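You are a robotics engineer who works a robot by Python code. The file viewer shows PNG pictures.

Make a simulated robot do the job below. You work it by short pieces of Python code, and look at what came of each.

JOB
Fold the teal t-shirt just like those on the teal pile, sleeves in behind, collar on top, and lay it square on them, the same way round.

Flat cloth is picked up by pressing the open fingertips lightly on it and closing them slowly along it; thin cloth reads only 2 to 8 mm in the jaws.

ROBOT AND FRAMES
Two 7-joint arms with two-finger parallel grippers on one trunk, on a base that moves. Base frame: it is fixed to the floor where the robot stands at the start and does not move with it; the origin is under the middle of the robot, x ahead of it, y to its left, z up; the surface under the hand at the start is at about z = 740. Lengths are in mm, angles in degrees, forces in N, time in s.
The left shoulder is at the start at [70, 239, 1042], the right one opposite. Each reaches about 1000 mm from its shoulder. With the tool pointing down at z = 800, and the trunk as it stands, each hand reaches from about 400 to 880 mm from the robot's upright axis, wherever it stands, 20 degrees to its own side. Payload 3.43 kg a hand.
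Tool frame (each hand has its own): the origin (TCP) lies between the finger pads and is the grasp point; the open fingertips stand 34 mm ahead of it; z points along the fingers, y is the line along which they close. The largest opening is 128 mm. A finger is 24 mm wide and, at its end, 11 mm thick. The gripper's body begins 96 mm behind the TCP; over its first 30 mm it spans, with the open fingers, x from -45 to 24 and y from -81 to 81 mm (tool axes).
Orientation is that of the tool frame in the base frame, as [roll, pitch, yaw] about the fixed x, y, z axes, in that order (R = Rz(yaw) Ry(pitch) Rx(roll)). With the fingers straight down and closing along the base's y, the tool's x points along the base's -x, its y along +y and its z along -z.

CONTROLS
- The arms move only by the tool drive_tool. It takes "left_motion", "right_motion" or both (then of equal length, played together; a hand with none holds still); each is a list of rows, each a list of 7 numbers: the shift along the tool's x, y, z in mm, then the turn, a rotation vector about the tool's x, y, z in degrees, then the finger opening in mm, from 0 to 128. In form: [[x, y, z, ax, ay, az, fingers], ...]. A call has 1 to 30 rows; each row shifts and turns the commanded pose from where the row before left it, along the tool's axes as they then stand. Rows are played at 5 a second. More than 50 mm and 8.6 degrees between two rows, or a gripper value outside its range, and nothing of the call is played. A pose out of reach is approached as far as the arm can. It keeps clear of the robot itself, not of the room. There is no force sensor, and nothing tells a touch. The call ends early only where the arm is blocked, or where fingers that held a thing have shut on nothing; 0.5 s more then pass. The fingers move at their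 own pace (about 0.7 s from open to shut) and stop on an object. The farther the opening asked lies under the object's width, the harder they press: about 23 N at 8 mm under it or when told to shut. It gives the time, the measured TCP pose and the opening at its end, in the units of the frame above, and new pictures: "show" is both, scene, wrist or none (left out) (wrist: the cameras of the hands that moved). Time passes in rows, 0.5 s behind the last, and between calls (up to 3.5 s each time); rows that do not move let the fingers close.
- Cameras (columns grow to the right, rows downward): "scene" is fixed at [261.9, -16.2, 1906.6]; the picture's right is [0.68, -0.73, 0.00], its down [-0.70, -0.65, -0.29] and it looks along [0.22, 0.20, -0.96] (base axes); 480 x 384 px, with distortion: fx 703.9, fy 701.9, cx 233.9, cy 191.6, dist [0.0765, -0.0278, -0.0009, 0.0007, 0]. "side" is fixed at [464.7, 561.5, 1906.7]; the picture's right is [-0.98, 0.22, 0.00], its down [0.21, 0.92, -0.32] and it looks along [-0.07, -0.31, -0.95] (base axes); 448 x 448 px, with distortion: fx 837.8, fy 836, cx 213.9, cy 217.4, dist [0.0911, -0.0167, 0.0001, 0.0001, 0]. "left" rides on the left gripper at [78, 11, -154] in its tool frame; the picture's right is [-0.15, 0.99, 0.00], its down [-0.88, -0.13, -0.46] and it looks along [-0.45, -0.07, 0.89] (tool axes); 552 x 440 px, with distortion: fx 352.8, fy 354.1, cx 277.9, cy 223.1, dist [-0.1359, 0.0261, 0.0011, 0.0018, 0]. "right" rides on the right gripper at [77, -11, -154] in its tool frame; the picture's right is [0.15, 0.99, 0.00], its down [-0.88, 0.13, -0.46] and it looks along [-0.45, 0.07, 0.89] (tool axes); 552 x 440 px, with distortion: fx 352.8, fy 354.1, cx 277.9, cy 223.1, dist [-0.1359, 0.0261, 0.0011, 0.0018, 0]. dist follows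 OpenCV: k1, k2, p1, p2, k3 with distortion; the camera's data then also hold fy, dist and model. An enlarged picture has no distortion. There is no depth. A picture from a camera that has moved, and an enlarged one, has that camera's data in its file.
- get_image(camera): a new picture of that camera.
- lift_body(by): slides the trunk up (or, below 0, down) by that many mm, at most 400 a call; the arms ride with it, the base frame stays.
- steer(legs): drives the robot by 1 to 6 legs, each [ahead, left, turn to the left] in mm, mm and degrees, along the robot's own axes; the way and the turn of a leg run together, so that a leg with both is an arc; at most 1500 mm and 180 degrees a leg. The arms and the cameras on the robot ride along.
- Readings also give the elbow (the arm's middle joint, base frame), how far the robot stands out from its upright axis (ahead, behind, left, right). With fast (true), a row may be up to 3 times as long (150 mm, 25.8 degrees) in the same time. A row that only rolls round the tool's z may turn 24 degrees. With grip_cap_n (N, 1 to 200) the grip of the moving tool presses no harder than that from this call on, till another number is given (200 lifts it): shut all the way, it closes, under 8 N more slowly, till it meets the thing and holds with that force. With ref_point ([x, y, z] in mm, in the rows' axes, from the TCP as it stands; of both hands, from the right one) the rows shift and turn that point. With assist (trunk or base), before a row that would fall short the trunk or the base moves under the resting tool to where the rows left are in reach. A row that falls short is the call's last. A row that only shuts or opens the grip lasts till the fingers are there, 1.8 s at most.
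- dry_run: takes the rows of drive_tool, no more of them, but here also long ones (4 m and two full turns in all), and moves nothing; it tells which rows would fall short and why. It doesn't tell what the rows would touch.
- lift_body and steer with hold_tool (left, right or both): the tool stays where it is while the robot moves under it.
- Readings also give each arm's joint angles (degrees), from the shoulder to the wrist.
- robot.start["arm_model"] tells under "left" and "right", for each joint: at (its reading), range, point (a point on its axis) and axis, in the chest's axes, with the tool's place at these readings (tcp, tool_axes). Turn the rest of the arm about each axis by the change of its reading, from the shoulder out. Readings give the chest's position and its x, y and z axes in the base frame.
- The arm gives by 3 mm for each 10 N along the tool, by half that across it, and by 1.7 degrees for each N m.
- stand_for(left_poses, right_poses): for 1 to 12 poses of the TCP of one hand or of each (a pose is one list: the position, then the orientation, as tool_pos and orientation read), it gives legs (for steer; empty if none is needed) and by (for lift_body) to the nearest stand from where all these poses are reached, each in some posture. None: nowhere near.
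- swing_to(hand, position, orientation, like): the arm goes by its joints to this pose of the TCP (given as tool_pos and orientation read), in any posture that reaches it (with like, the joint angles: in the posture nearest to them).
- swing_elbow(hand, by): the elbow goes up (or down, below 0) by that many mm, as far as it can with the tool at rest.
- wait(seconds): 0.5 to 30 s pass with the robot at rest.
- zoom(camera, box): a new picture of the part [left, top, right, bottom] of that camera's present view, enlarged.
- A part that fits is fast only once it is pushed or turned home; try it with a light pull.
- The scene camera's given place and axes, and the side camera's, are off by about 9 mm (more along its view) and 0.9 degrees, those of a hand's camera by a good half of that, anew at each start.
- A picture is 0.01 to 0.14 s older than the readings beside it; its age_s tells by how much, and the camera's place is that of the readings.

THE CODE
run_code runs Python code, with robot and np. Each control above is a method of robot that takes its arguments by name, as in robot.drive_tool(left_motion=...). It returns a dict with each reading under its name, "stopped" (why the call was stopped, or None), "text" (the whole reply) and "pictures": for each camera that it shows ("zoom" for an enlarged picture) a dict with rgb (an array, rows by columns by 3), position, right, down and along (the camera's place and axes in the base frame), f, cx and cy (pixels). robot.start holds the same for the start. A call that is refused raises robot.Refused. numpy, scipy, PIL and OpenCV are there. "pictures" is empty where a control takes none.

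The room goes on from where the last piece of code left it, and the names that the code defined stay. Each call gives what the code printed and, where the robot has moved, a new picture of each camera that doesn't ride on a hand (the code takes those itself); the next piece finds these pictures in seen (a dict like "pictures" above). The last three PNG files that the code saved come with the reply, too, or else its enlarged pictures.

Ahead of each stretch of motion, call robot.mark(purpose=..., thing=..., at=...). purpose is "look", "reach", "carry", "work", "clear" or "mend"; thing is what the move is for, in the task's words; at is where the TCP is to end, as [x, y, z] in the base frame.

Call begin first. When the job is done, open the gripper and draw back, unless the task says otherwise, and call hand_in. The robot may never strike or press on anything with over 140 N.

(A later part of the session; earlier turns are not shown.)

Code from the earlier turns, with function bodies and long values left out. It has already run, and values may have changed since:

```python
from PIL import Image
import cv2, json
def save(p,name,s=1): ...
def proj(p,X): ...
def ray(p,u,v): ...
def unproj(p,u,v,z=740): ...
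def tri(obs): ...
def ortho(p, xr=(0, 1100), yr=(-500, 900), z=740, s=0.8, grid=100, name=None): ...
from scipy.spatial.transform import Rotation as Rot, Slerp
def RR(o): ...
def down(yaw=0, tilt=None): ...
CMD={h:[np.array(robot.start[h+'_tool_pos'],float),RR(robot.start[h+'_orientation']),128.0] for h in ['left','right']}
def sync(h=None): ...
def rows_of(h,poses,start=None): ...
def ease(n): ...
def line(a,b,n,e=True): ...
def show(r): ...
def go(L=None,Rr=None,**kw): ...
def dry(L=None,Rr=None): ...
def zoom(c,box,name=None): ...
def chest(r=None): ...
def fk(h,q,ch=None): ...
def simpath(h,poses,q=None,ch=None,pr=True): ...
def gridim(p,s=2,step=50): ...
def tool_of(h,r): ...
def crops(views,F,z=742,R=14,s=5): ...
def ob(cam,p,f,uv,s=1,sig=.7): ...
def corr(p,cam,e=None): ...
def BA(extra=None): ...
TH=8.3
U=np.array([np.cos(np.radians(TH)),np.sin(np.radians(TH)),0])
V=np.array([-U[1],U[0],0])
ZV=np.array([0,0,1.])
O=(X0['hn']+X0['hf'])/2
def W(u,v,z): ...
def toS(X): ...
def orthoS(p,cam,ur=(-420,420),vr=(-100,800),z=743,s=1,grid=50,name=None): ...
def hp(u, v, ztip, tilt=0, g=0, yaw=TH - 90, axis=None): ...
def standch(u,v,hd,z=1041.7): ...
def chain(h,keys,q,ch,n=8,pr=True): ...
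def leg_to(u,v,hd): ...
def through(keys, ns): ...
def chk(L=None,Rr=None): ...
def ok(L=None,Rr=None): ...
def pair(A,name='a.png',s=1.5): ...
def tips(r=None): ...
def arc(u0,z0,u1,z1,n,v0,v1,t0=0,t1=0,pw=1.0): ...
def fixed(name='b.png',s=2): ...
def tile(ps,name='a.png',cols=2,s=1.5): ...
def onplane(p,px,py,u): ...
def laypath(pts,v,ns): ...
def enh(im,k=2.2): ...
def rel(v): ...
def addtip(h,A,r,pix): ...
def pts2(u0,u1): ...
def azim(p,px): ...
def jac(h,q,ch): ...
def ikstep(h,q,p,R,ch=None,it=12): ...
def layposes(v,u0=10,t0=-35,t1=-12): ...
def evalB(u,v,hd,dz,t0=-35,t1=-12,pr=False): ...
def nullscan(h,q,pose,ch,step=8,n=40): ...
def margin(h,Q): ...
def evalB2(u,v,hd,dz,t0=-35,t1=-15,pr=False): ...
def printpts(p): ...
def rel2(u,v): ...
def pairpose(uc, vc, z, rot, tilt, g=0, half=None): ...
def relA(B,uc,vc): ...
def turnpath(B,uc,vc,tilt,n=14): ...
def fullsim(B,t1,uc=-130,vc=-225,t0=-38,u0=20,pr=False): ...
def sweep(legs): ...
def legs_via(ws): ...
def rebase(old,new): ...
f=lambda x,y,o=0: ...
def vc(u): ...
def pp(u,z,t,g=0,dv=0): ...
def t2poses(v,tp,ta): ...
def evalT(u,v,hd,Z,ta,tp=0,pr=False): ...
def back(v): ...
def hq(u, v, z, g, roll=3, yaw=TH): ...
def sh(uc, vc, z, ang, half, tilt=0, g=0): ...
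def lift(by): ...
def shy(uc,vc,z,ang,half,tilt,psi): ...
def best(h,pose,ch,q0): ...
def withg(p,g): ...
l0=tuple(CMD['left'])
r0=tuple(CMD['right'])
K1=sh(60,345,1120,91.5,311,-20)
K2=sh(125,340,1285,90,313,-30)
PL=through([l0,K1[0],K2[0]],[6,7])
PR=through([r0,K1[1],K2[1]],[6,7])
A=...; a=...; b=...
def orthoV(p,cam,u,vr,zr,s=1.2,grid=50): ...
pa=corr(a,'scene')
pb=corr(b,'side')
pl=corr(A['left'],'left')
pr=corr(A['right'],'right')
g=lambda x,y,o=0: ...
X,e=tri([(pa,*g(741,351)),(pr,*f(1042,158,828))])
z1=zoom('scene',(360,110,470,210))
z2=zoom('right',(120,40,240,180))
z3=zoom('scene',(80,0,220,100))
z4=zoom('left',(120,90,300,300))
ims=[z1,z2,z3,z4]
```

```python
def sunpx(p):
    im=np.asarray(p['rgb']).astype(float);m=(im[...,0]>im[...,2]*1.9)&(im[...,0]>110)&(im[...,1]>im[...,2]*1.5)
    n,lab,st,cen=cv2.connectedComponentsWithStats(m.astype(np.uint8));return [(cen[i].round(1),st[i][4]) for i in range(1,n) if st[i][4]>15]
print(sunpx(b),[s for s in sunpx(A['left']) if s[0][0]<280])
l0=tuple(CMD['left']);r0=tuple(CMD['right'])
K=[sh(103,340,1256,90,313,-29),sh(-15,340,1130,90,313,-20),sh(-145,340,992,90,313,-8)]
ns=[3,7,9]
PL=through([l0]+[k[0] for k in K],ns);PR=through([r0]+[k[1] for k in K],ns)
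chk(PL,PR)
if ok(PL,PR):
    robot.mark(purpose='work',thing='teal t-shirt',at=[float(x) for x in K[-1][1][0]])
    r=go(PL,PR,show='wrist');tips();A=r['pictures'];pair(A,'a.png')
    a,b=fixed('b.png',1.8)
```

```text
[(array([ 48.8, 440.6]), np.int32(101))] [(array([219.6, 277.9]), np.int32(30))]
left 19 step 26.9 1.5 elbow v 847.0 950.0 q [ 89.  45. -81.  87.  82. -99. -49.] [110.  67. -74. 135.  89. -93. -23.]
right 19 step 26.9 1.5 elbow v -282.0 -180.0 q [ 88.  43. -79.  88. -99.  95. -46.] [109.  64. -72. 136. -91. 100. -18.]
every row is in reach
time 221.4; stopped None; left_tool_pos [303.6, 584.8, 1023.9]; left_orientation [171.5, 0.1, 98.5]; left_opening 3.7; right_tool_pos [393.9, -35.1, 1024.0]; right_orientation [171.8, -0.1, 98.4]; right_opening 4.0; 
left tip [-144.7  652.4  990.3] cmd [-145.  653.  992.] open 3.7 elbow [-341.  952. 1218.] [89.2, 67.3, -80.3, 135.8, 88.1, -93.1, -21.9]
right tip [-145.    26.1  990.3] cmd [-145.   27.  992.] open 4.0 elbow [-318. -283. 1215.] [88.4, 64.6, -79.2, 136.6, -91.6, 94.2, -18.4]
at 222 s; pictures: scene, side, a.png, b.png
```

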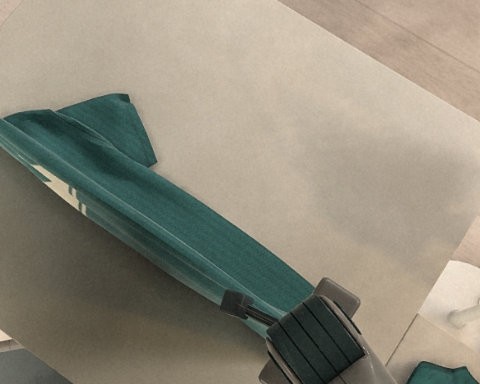

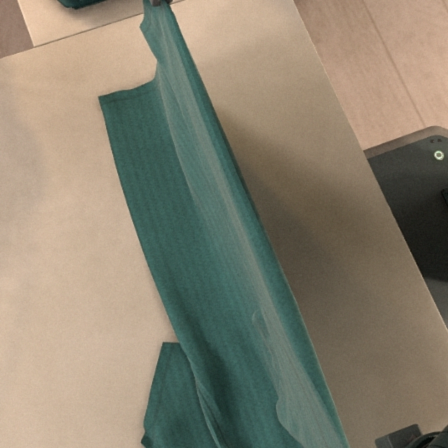

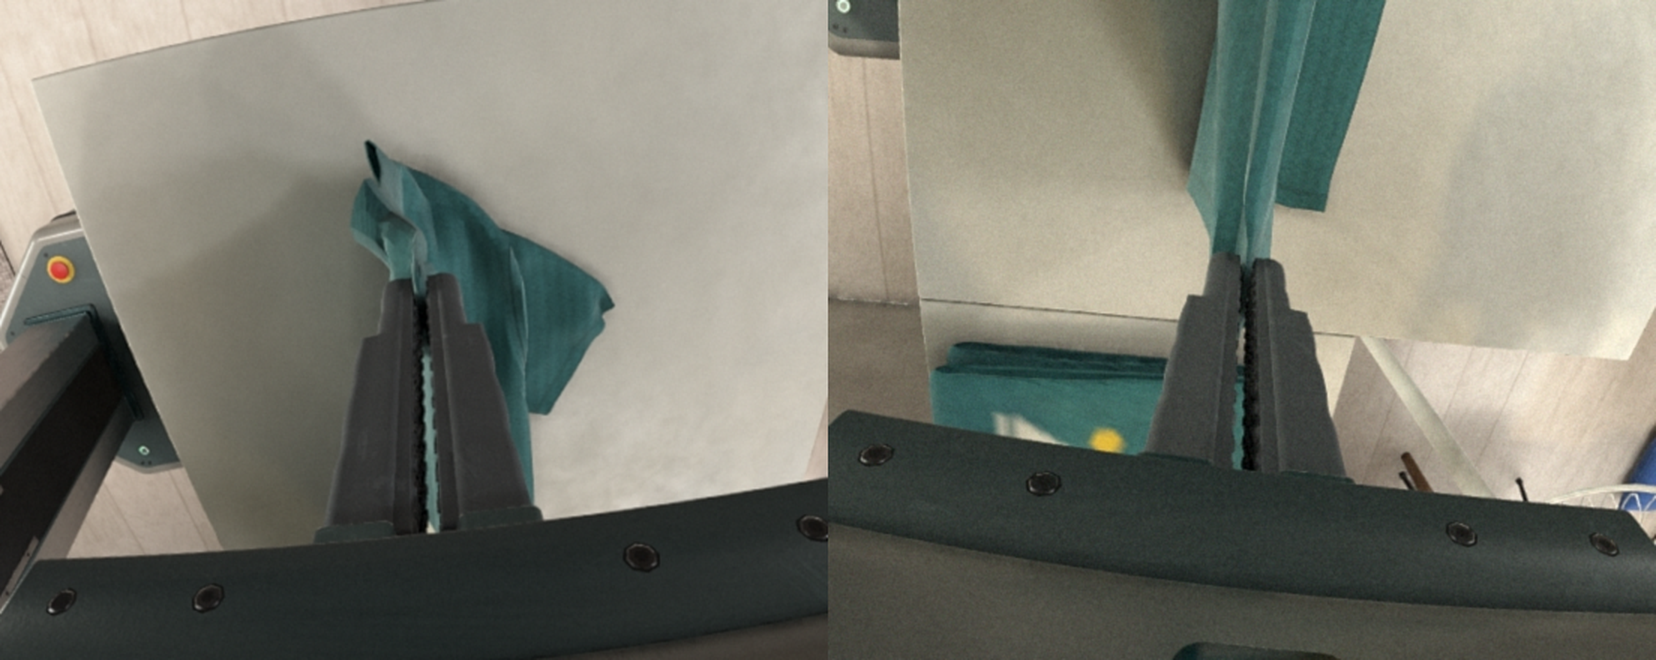

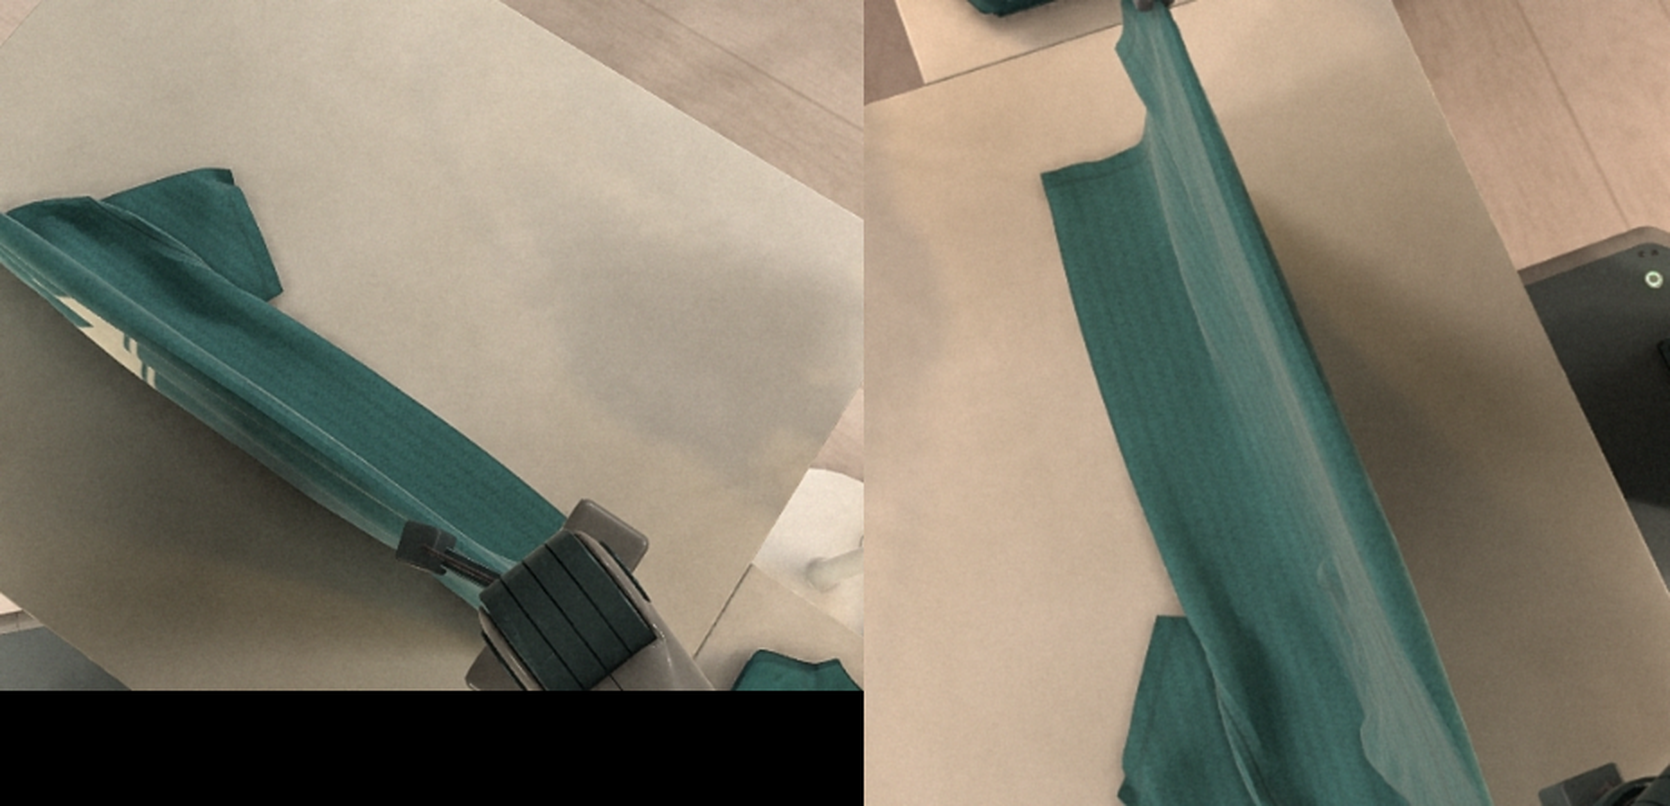

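```python
i1=orthoS(a,'scene',ur=(-260,140),vr=(-30,750),z=744,s=1.2,grid=50)
i2=orthoS(b,'side',ur=(-260,140),vr=(-30,750),z=744,s=1.2,grid=50)
i3=orthoS(A['left'],'left',ur=(-260,140),vr=(-30,750),z=744,s=1.2,grid=50)
i4=orthoS(A['right'],'right',ur=(-260,140),vr=(-30,750),z=744,s=1.2,grid=50)
Image.fromarray(np.vstack([np.hstack([i1,i2]),np.hstack([i3,i4])])).save('o.png')
pa=corr(a,'scene');pb=corr(b,'side');pl=corr(A['left'],'left');pr=corr(A['right'],'right')
X,e=tri([(pb,*g(1042,174,864)),(pr,*f(1325,211,828))]);print('hem corner',toS(X).round(),np.round(e,1))
z1=zoom('left',(200,70,430,300));z2=zoom('scene',(0,80,170,220));z3=zoom('side',(100,280,360,448));z4=zoom('side',(80,0,220,140))
tile([dict(rgb=enh(np.asarray(z['rgb']),1.6)) for z in (z1,z2,z3,z4)],'a.png',2,1.5)
```

```text
hem corner [-39.   5. 755.] [0.8 0.8]
at 222 s; pictures: o.png, a.png
```

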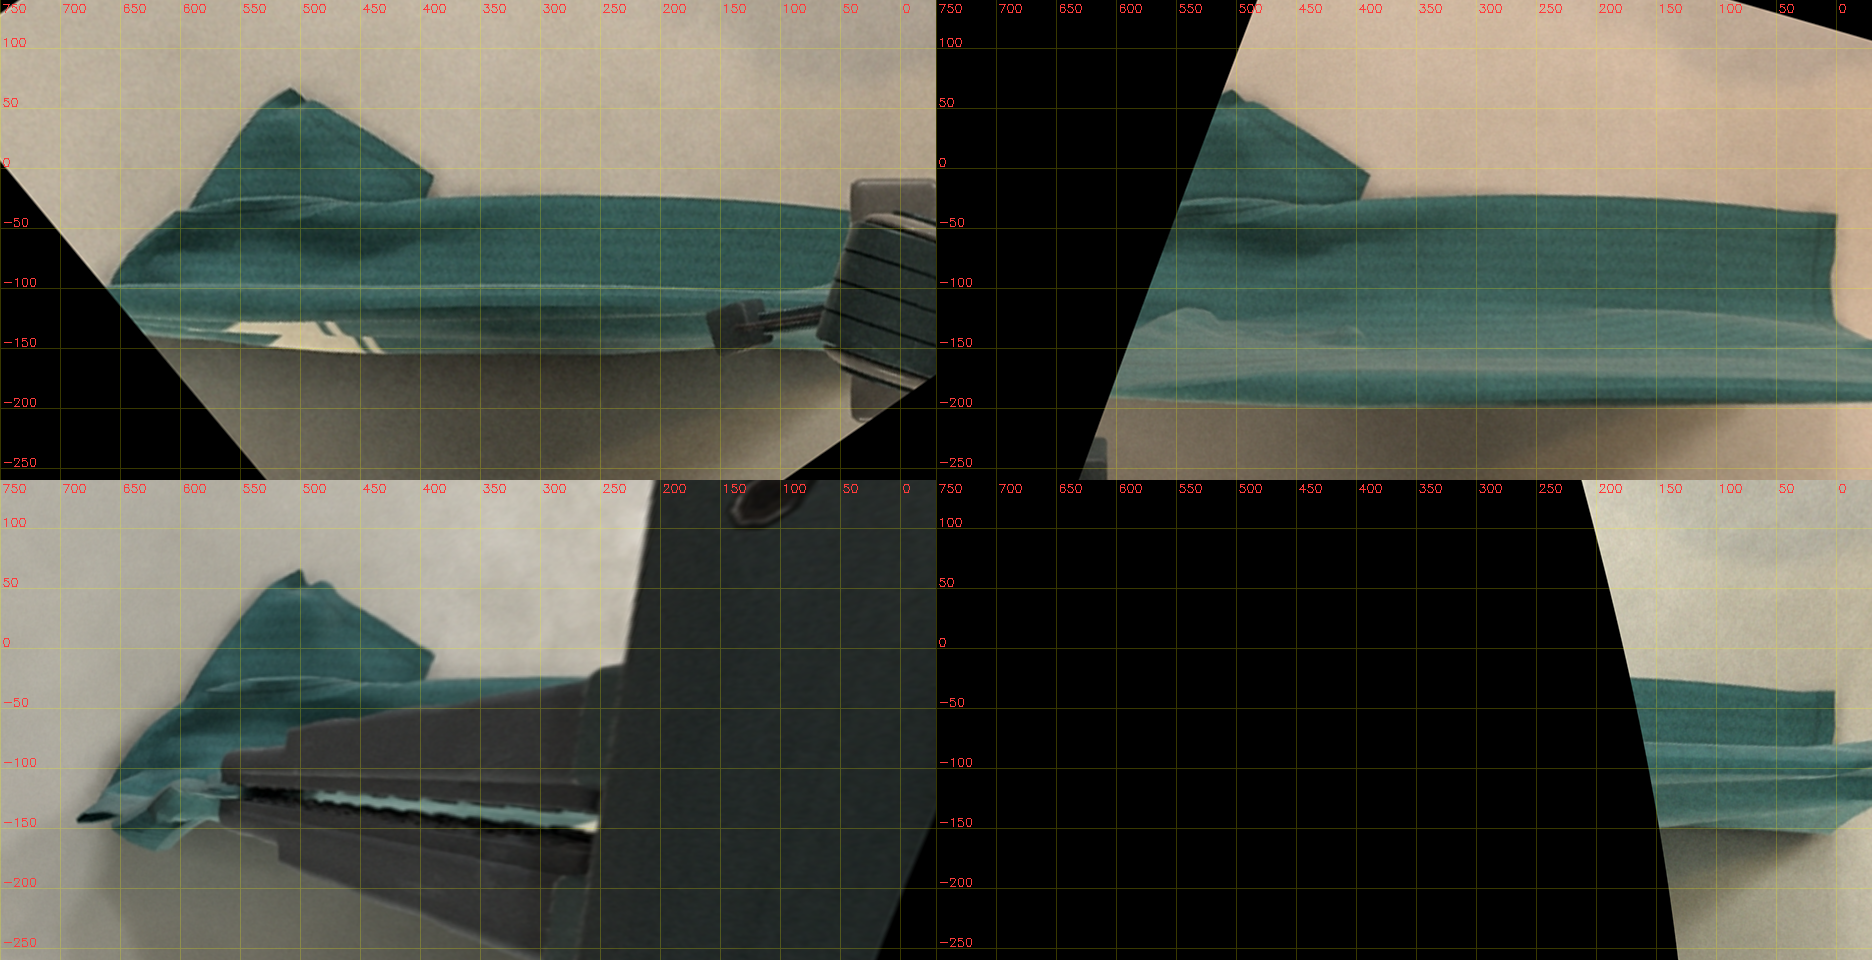

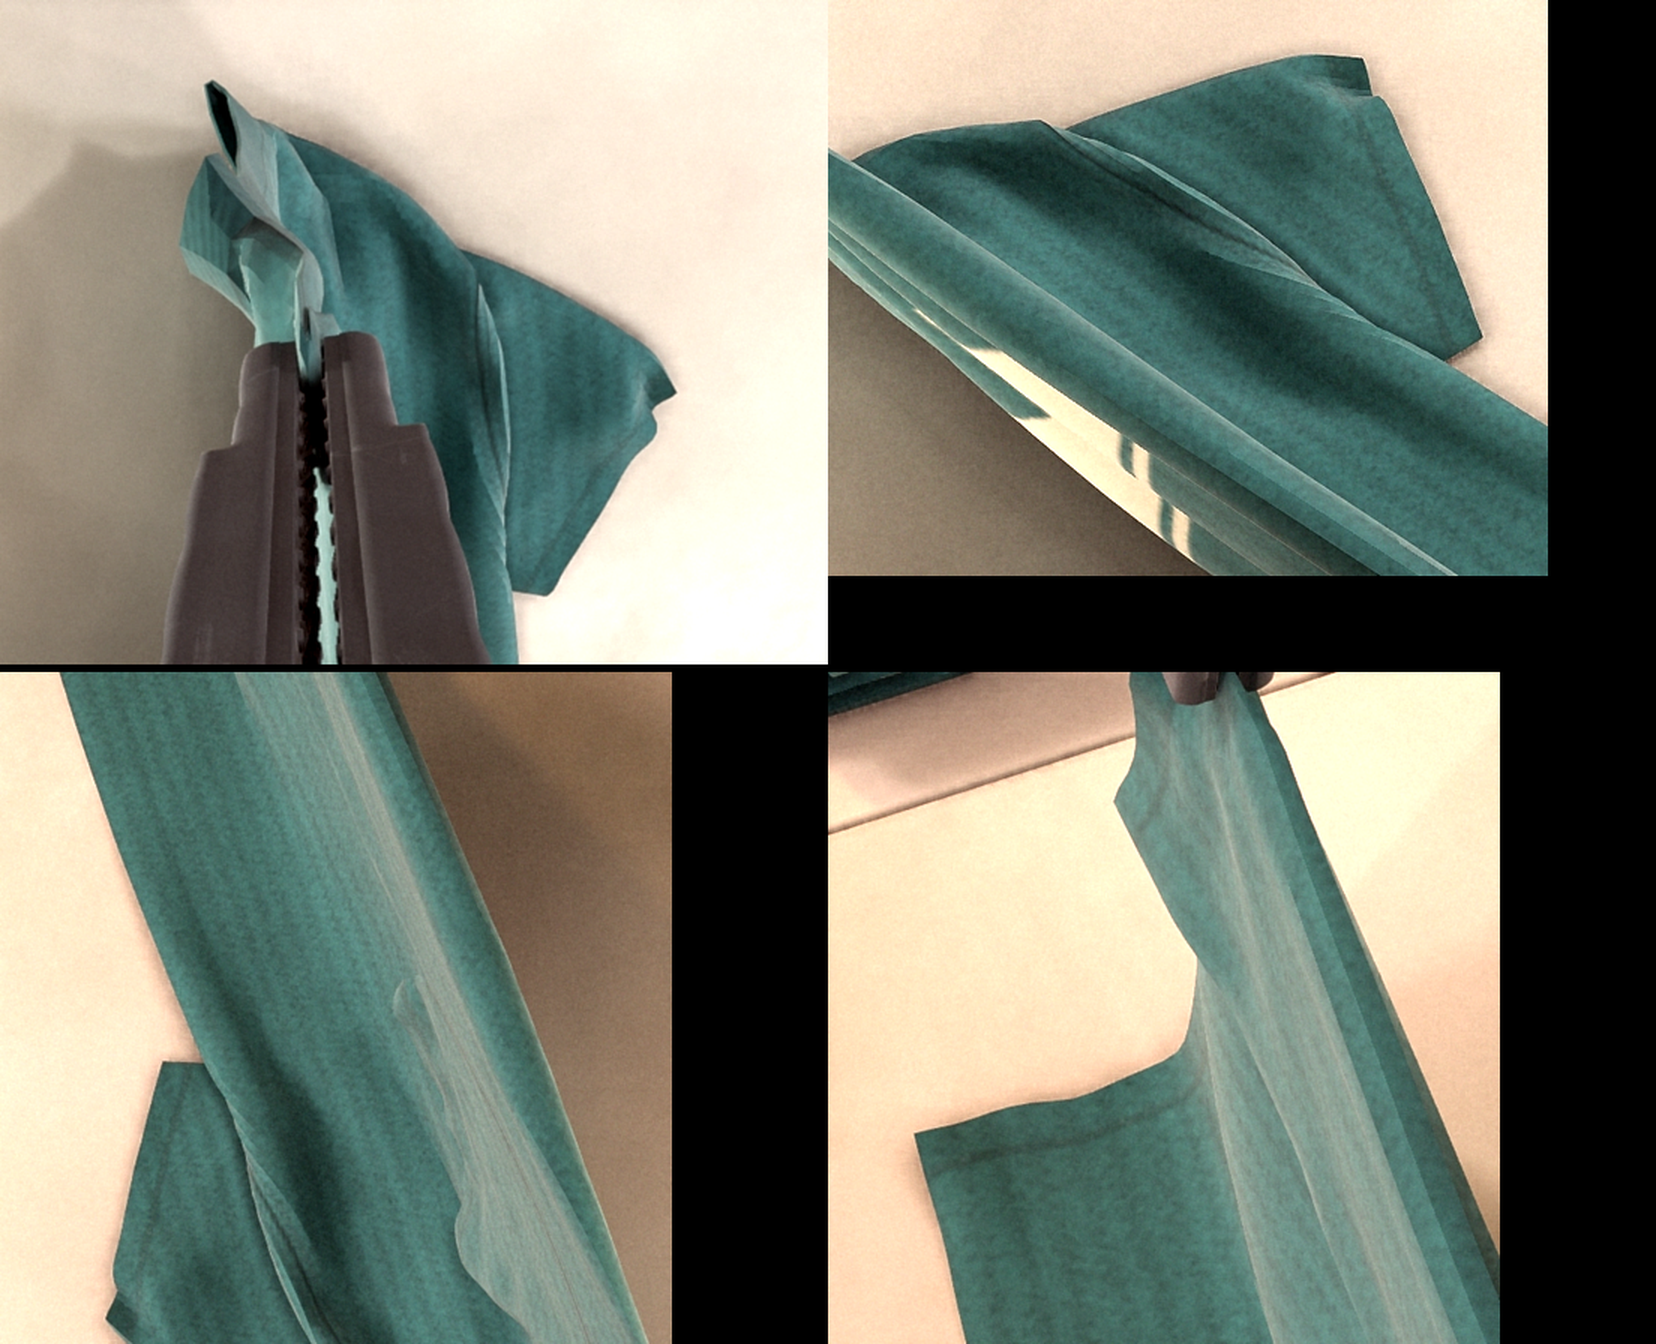

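```python
l0=tuple(CMD['left']);r0=tuple(CMD['right'])
K=[sh(-60,340,1110,90,313,-18),sh(70,340,1250,90,313,-29),sh(205,340,1285,90,313,-36)]
ns=[6,7,7]
PL=through([l0]+[k[0] for k in K],ns);PR=through([r0]+[k[1] for k in K],ns)
chk(PL,PR)
if ok(PL,PR):
    robot.mark(purpose='mend',thing='teal t-shirt',at=[float(x) for x in K[-1][1][0]])
    r=go(PL,PR,show='wrist');tips();A=r['pictures'];pair(A,'a.png')
    a,b=fixed('b.png',1.8)
```

```text
left 20 step 29.5 1.7 elbow v 810.0 948.0 q [  91.   39.  -79.   74.   75. -101.  -57.] [108.  67. -72. 134.  91. -90. -24.]
right 20 step 29.5 1.7 elbow v -280.0 -144.0 q [  90.   37.  -78.   75. -106.   91.  -54.] [108.  63. -72. 135. -89. 102. -19.]
every row is in reach
time 226.6; stopped None; left_tool_pos [634.5, 632.9, 1311.8]; left_orientation [143.8, -0.2, 98.2]; left_opening 3.7; right_tool_pos [724.8, 12.8, 1310.7]; right_orientation [143.9, 0.0, 98.3]; right_opening 4.0; 
left tip [ 204.8  652.4 1284.4] cmd [ 205.  653. 1285.] open 3.7 elbow [-203.  815. 1335.] [108.4, 39.2, -74.3, 75.7, 75.5, -90.3, -55.8]
right tip [ 204.6   25.7 1283.2] cmd [ 205.   27. 1285.] open 4.0 elbow [-194. -149. 1332.] [107.5, 38.1, -72.8, 76.7, -105.7, 91.6, -53.6]
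at 228 s; pictures: scene, side, a.png, b.png
```

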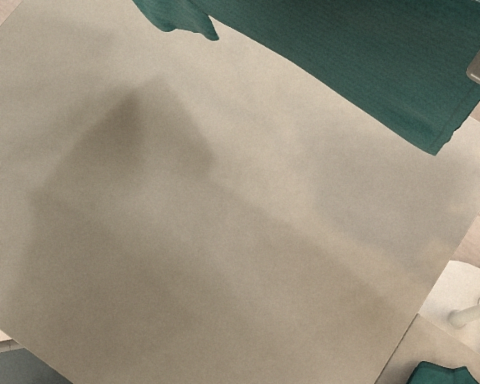

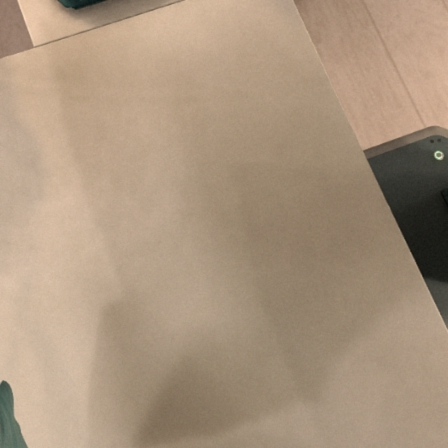

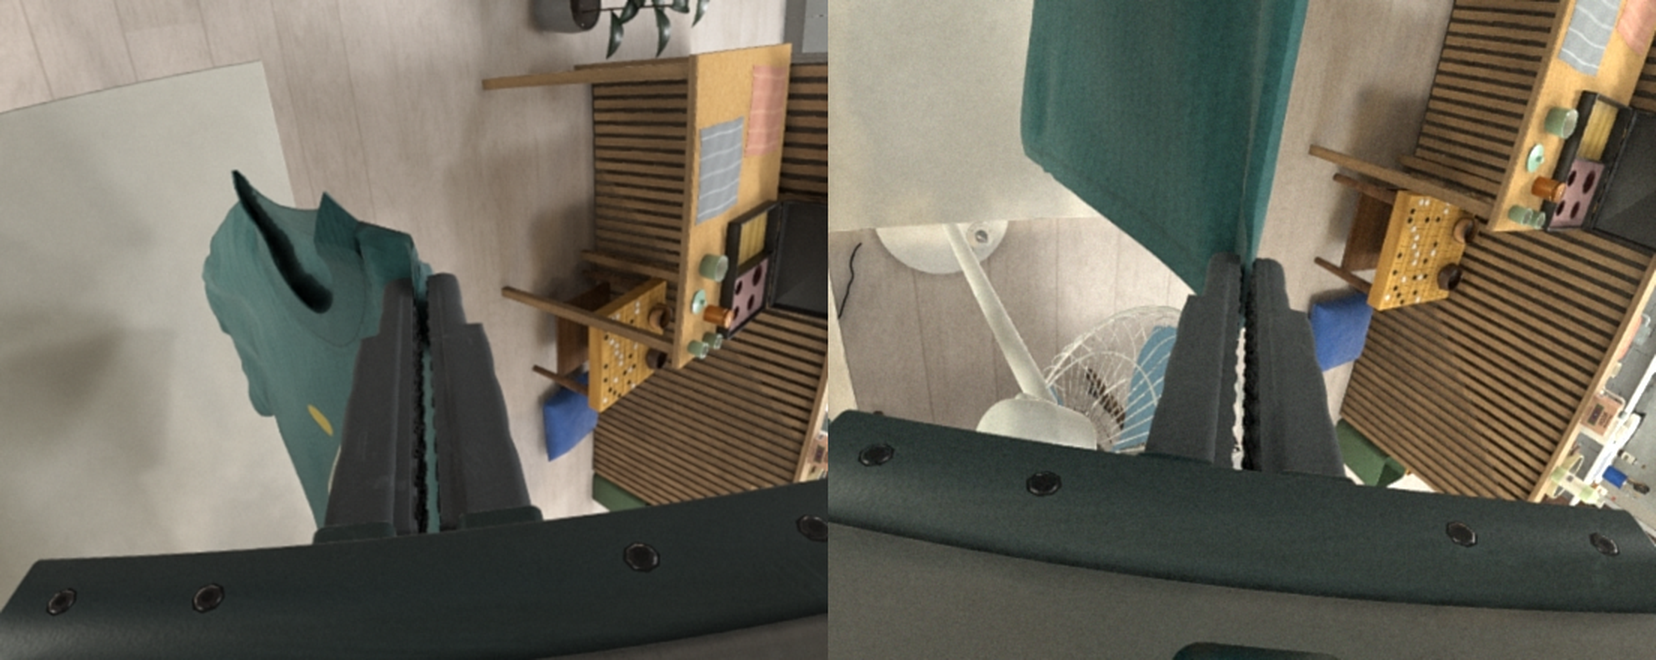

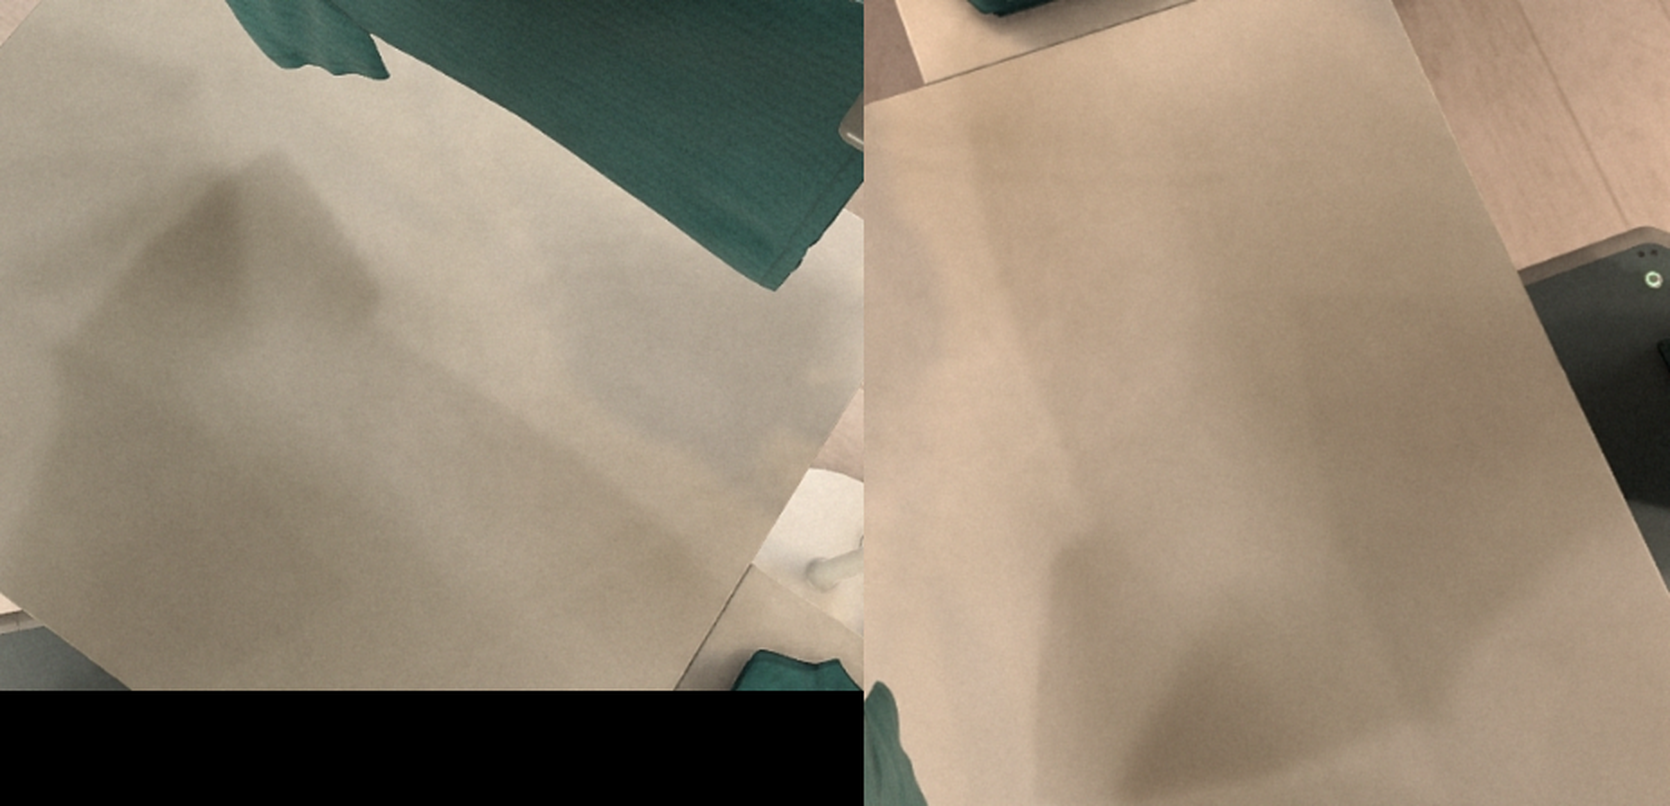

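```python
l0=tuple(CMD['left']);r0=tuple(CMD['right'])
K=[sh(203,340,1245,90,313,-35),sh(170,340,1205,90,313,-33),sh(50,340,1148,90,313,-25),sh(-70,340,1072,90,313,-16),sh(-145,340,992,90,313,-8)]
ns=[2,3,6,6,6]
PL=through([l0]+[k[0] for k in K],ns);PR=through([r0]+[k[1] for k in K],ns)
chk(PL,PR)
if ok(PL,PR):
    robot.mark(purpose='work',thing='teal t-shirt',at=[float(x) for x in K[-1][1][0]])
    r=go(PL,PR,show='wrist');tips();A=r['pictures'];pair(A,'a.png')
    a,b=fixed('b.png',1.8)
    i1=orthoS(a,'scene',ur=(-260,180),vr=(-30,750),z=744,s=1.15,grid=50)
    i2=orthoS(b,'side',ur=(-260,180),vr=(-30,750),z=744,s=1.15,grid=50)
    i3=orthoS(A['left'],'left',ur=(-260,180),vr=(-30,750),z=744,s=1.15,grid=50)
    i4=orthoS(A['right'],'right',ur=(-260,180),vr=(-30,750),z=744,s=1.15,grid=50)
    Image.fromarray(np.vstack([np.hstack([i1,i2]),np.hstack([i3,i4])])).save('o.png')
```

```text
left 23 step 24.1 1.5 elbow v 818.0 950.0 q [ 89.  40. -80.  77.  75. -96. -55.] [106.  67. -75. 135.  90. -88. -23.]
right 23 step 24.1 1.5 elbow v -282.0 -152.0 q [  88.   38.  -78.   78. -106.   90.  -53.] [106.  64. -73. 136. -90.  98. -18.]
every row is in reach
time 234.5; stopped None; left_tool_pos [303.9, 584.7, 1024.2]; left_orientation [171.7, -0.2, 98.4]; left_opening 3.7; right_tool_pos [393.8, -35.5, 1024.1]; right_orientation [171.4, -0.1, 98.4]; right_opening 4.0; 
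left tip [-144.5  652.5  990.6] cmd [-145.  653.  992.] open 3.7 elbow [-339.  951. 1218.] [89.3, 67.1, -80.4, 135.6, 88.3, -93.5, -21.9]
right tip [-144.9   25.7  990.5] cmd [-145.   27.  992.] open 4.0 elbow [-319. -284. 1215.] [88.3, 64.8, -79.1, 136.9, -92.0, 94.1, -18.2]
at 235 s; pictures: scene, side, a.png, b.png, o.png
```

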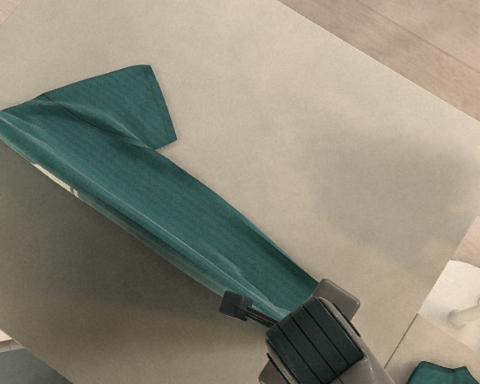

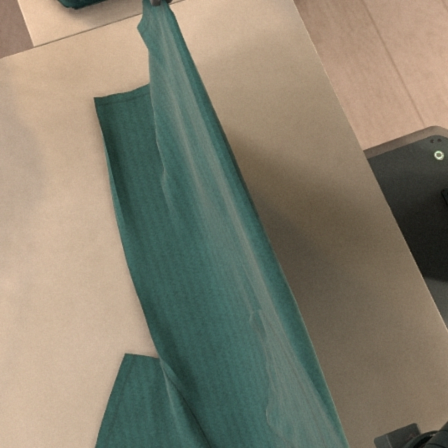

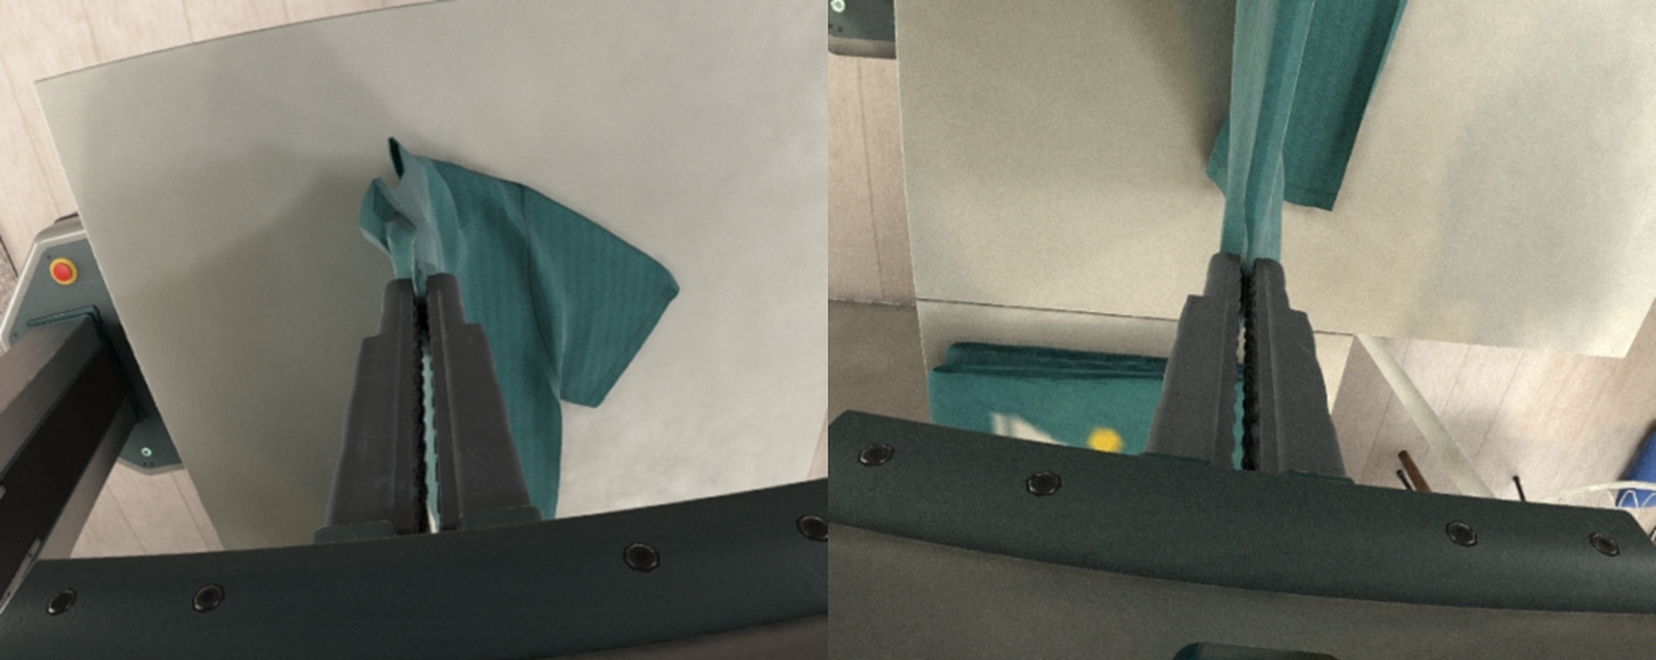

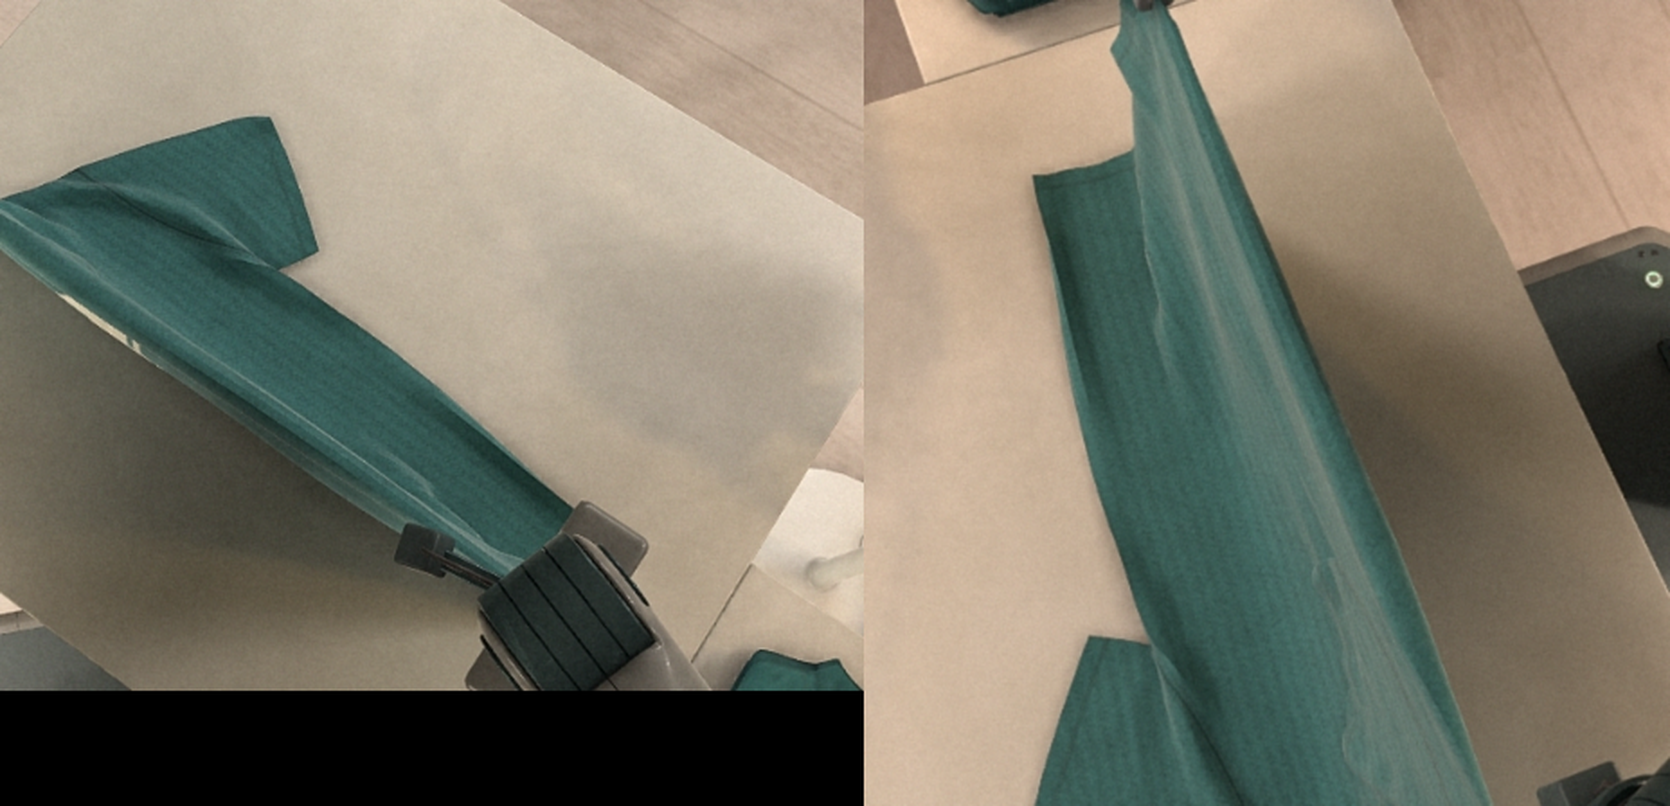

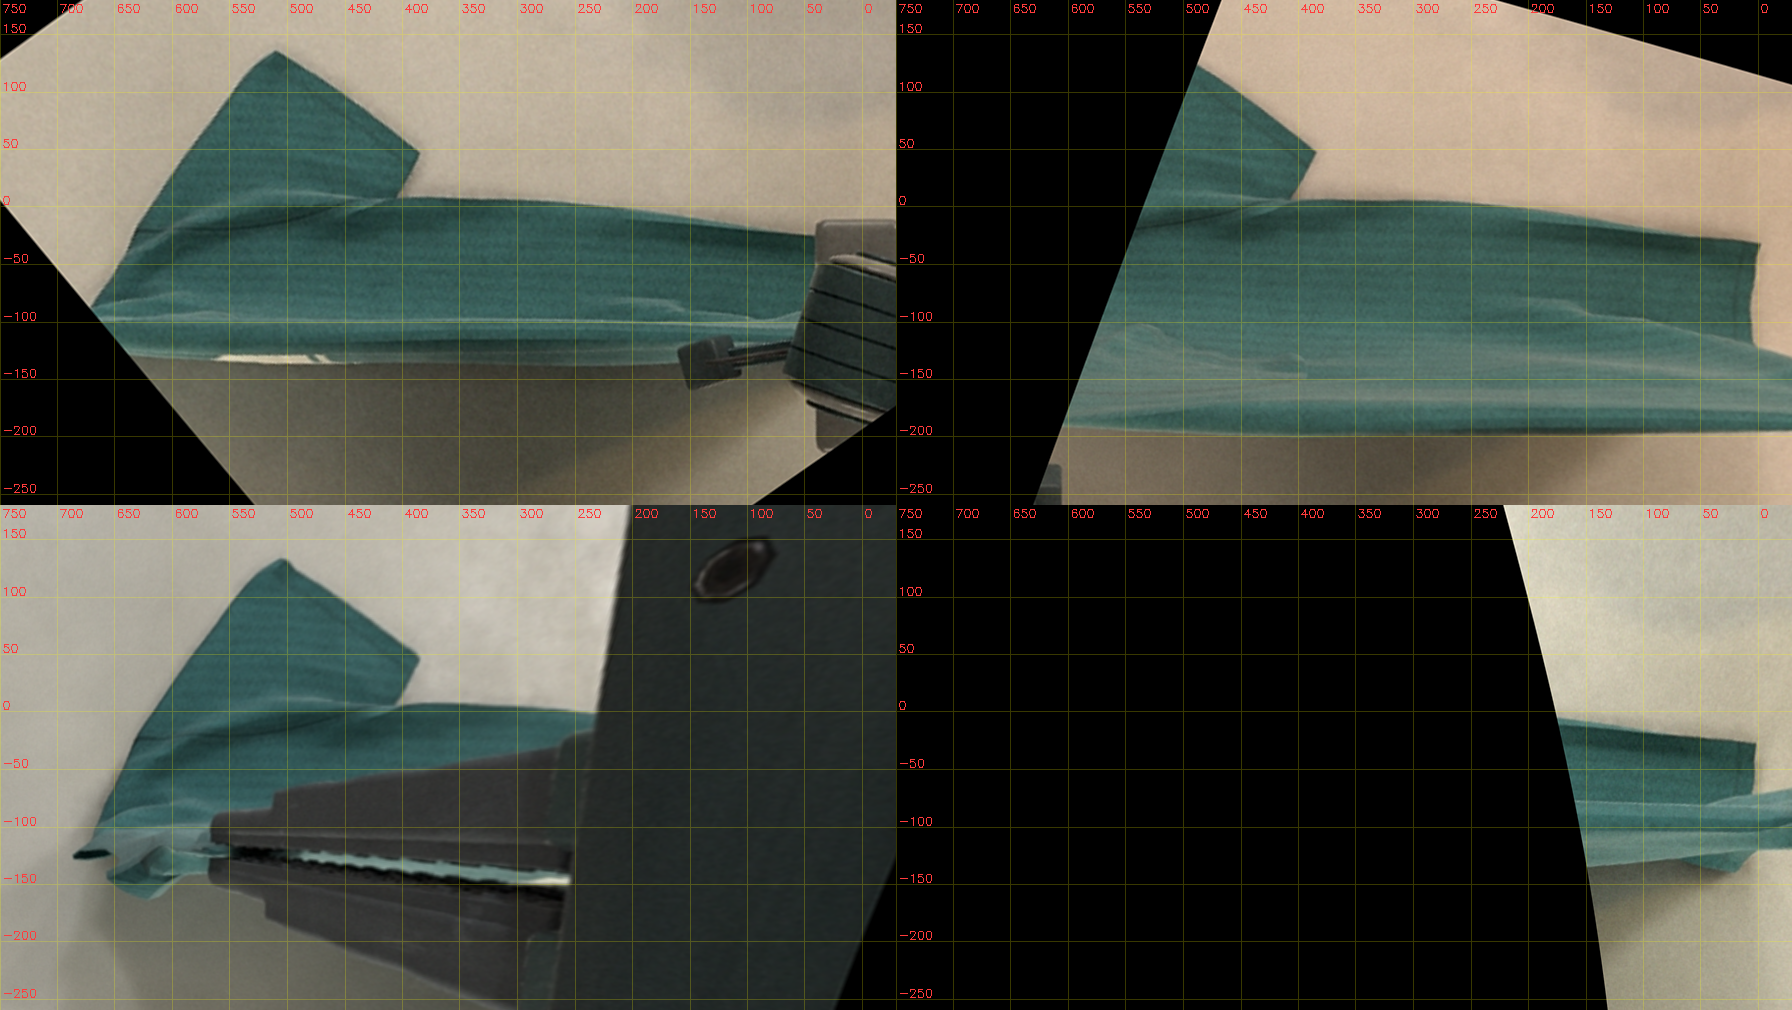

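```python
def two(uL,uR,zL,zR,tl,tr,half=313,vc=340):
    dv=np.sqrt((2*half)**2-(uL-uR)**2-(zL-zR)**2)/2;ang=np.degrees(np.arctan2(2*dv,uL-uR));d=Rot.from_euler('z',ang-90,degrees=True).apply(V)
    return hp(uL,vc+dv,zL,tl,0,TH-180+ang,d),hp(uR,vc-dv,zR,tr,0,TH-180+ang,d)
l0=tuple(CMD['left']);r0=tuple(CMD['right'])
K=[two(-25,-45,935,927,-4,-3),two(58,25,853,845,2,4),two(146,112,754,754,7,11)]
ns=[7,6,7]
PL=through([l0]+[k[0] for k in K],ns);PR=through([r0]+[k[1] for k in K],ns)
chk(PL,PR)
if ok(PL,PR):
    robot.mark(purpose='work',thing='teal t-shirt',at=[float(x) for x in K[-1][1][0]])
    r=go(PL,PR,show='wrist');tips();A=r['pictures'];pair(A,'a.png')
    a,b=fixed('b.png',1.8)
    def four(A,a,b,ur,vr=(-30,750),z=748,s=1.15,grid=50,name='o.png'):
        ims=[orthoS(p_,c,ur=ur,vr=vr,z=z,s=s,grid=grid) for p_,c in ((a,'scene'),(b,'side'),(A['left'],'left'),(A['right'],'right'))]
        Image.fromarray(np.vstack([np.hstack(ims[:2]),np.hstack(ims[2:])])).save(name)
    four(A,a,b,(-220,220))
```

```text
left 20 step 20.4 1.1 elbow v 709.0 944.0 q [ 74.  24. -88.  39.  84. -93. -78.] [ 88.  66. -81. 131.  88. -83. -25.]
right 20 step 18.8 1.3 elbow v -277.0 -72.0 q [ 73.  26. -88.  48. -96.  86. -65.] [ 88.  63. -80. 133. -92.  94. -20.]
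every row is in reach
time 240.6; stopped None; left_tool_pos [602.0, 628.0, 786.8]; left_orientation [-173.2, -0.3, 95.3]; left_opening 3.7; right_tool_pos [660.4, 3.8, 785.7]; right_orientation [-169.3, 0.0, 95.2]; right_opening 4.0; 
left tip [147.8 652.5 753. ] cmd [146.  652.5 754. ] open 3.7 elbow [-147.  718. 1106.] [73.7, 24.6, -86.3, 42.1, 83.7, -83.2, -75.5]
right tip [113.2  26.4 752.3] cmd [112.   27.5 754. ] open 4.0 elbow [-154.  -78. 1103.] [72.9, 27.5, -86.5, 50.6, -94.3, 86.3, -63.8]
at 241 s; pictures: scene, side, a.png, b.png, o.png
```

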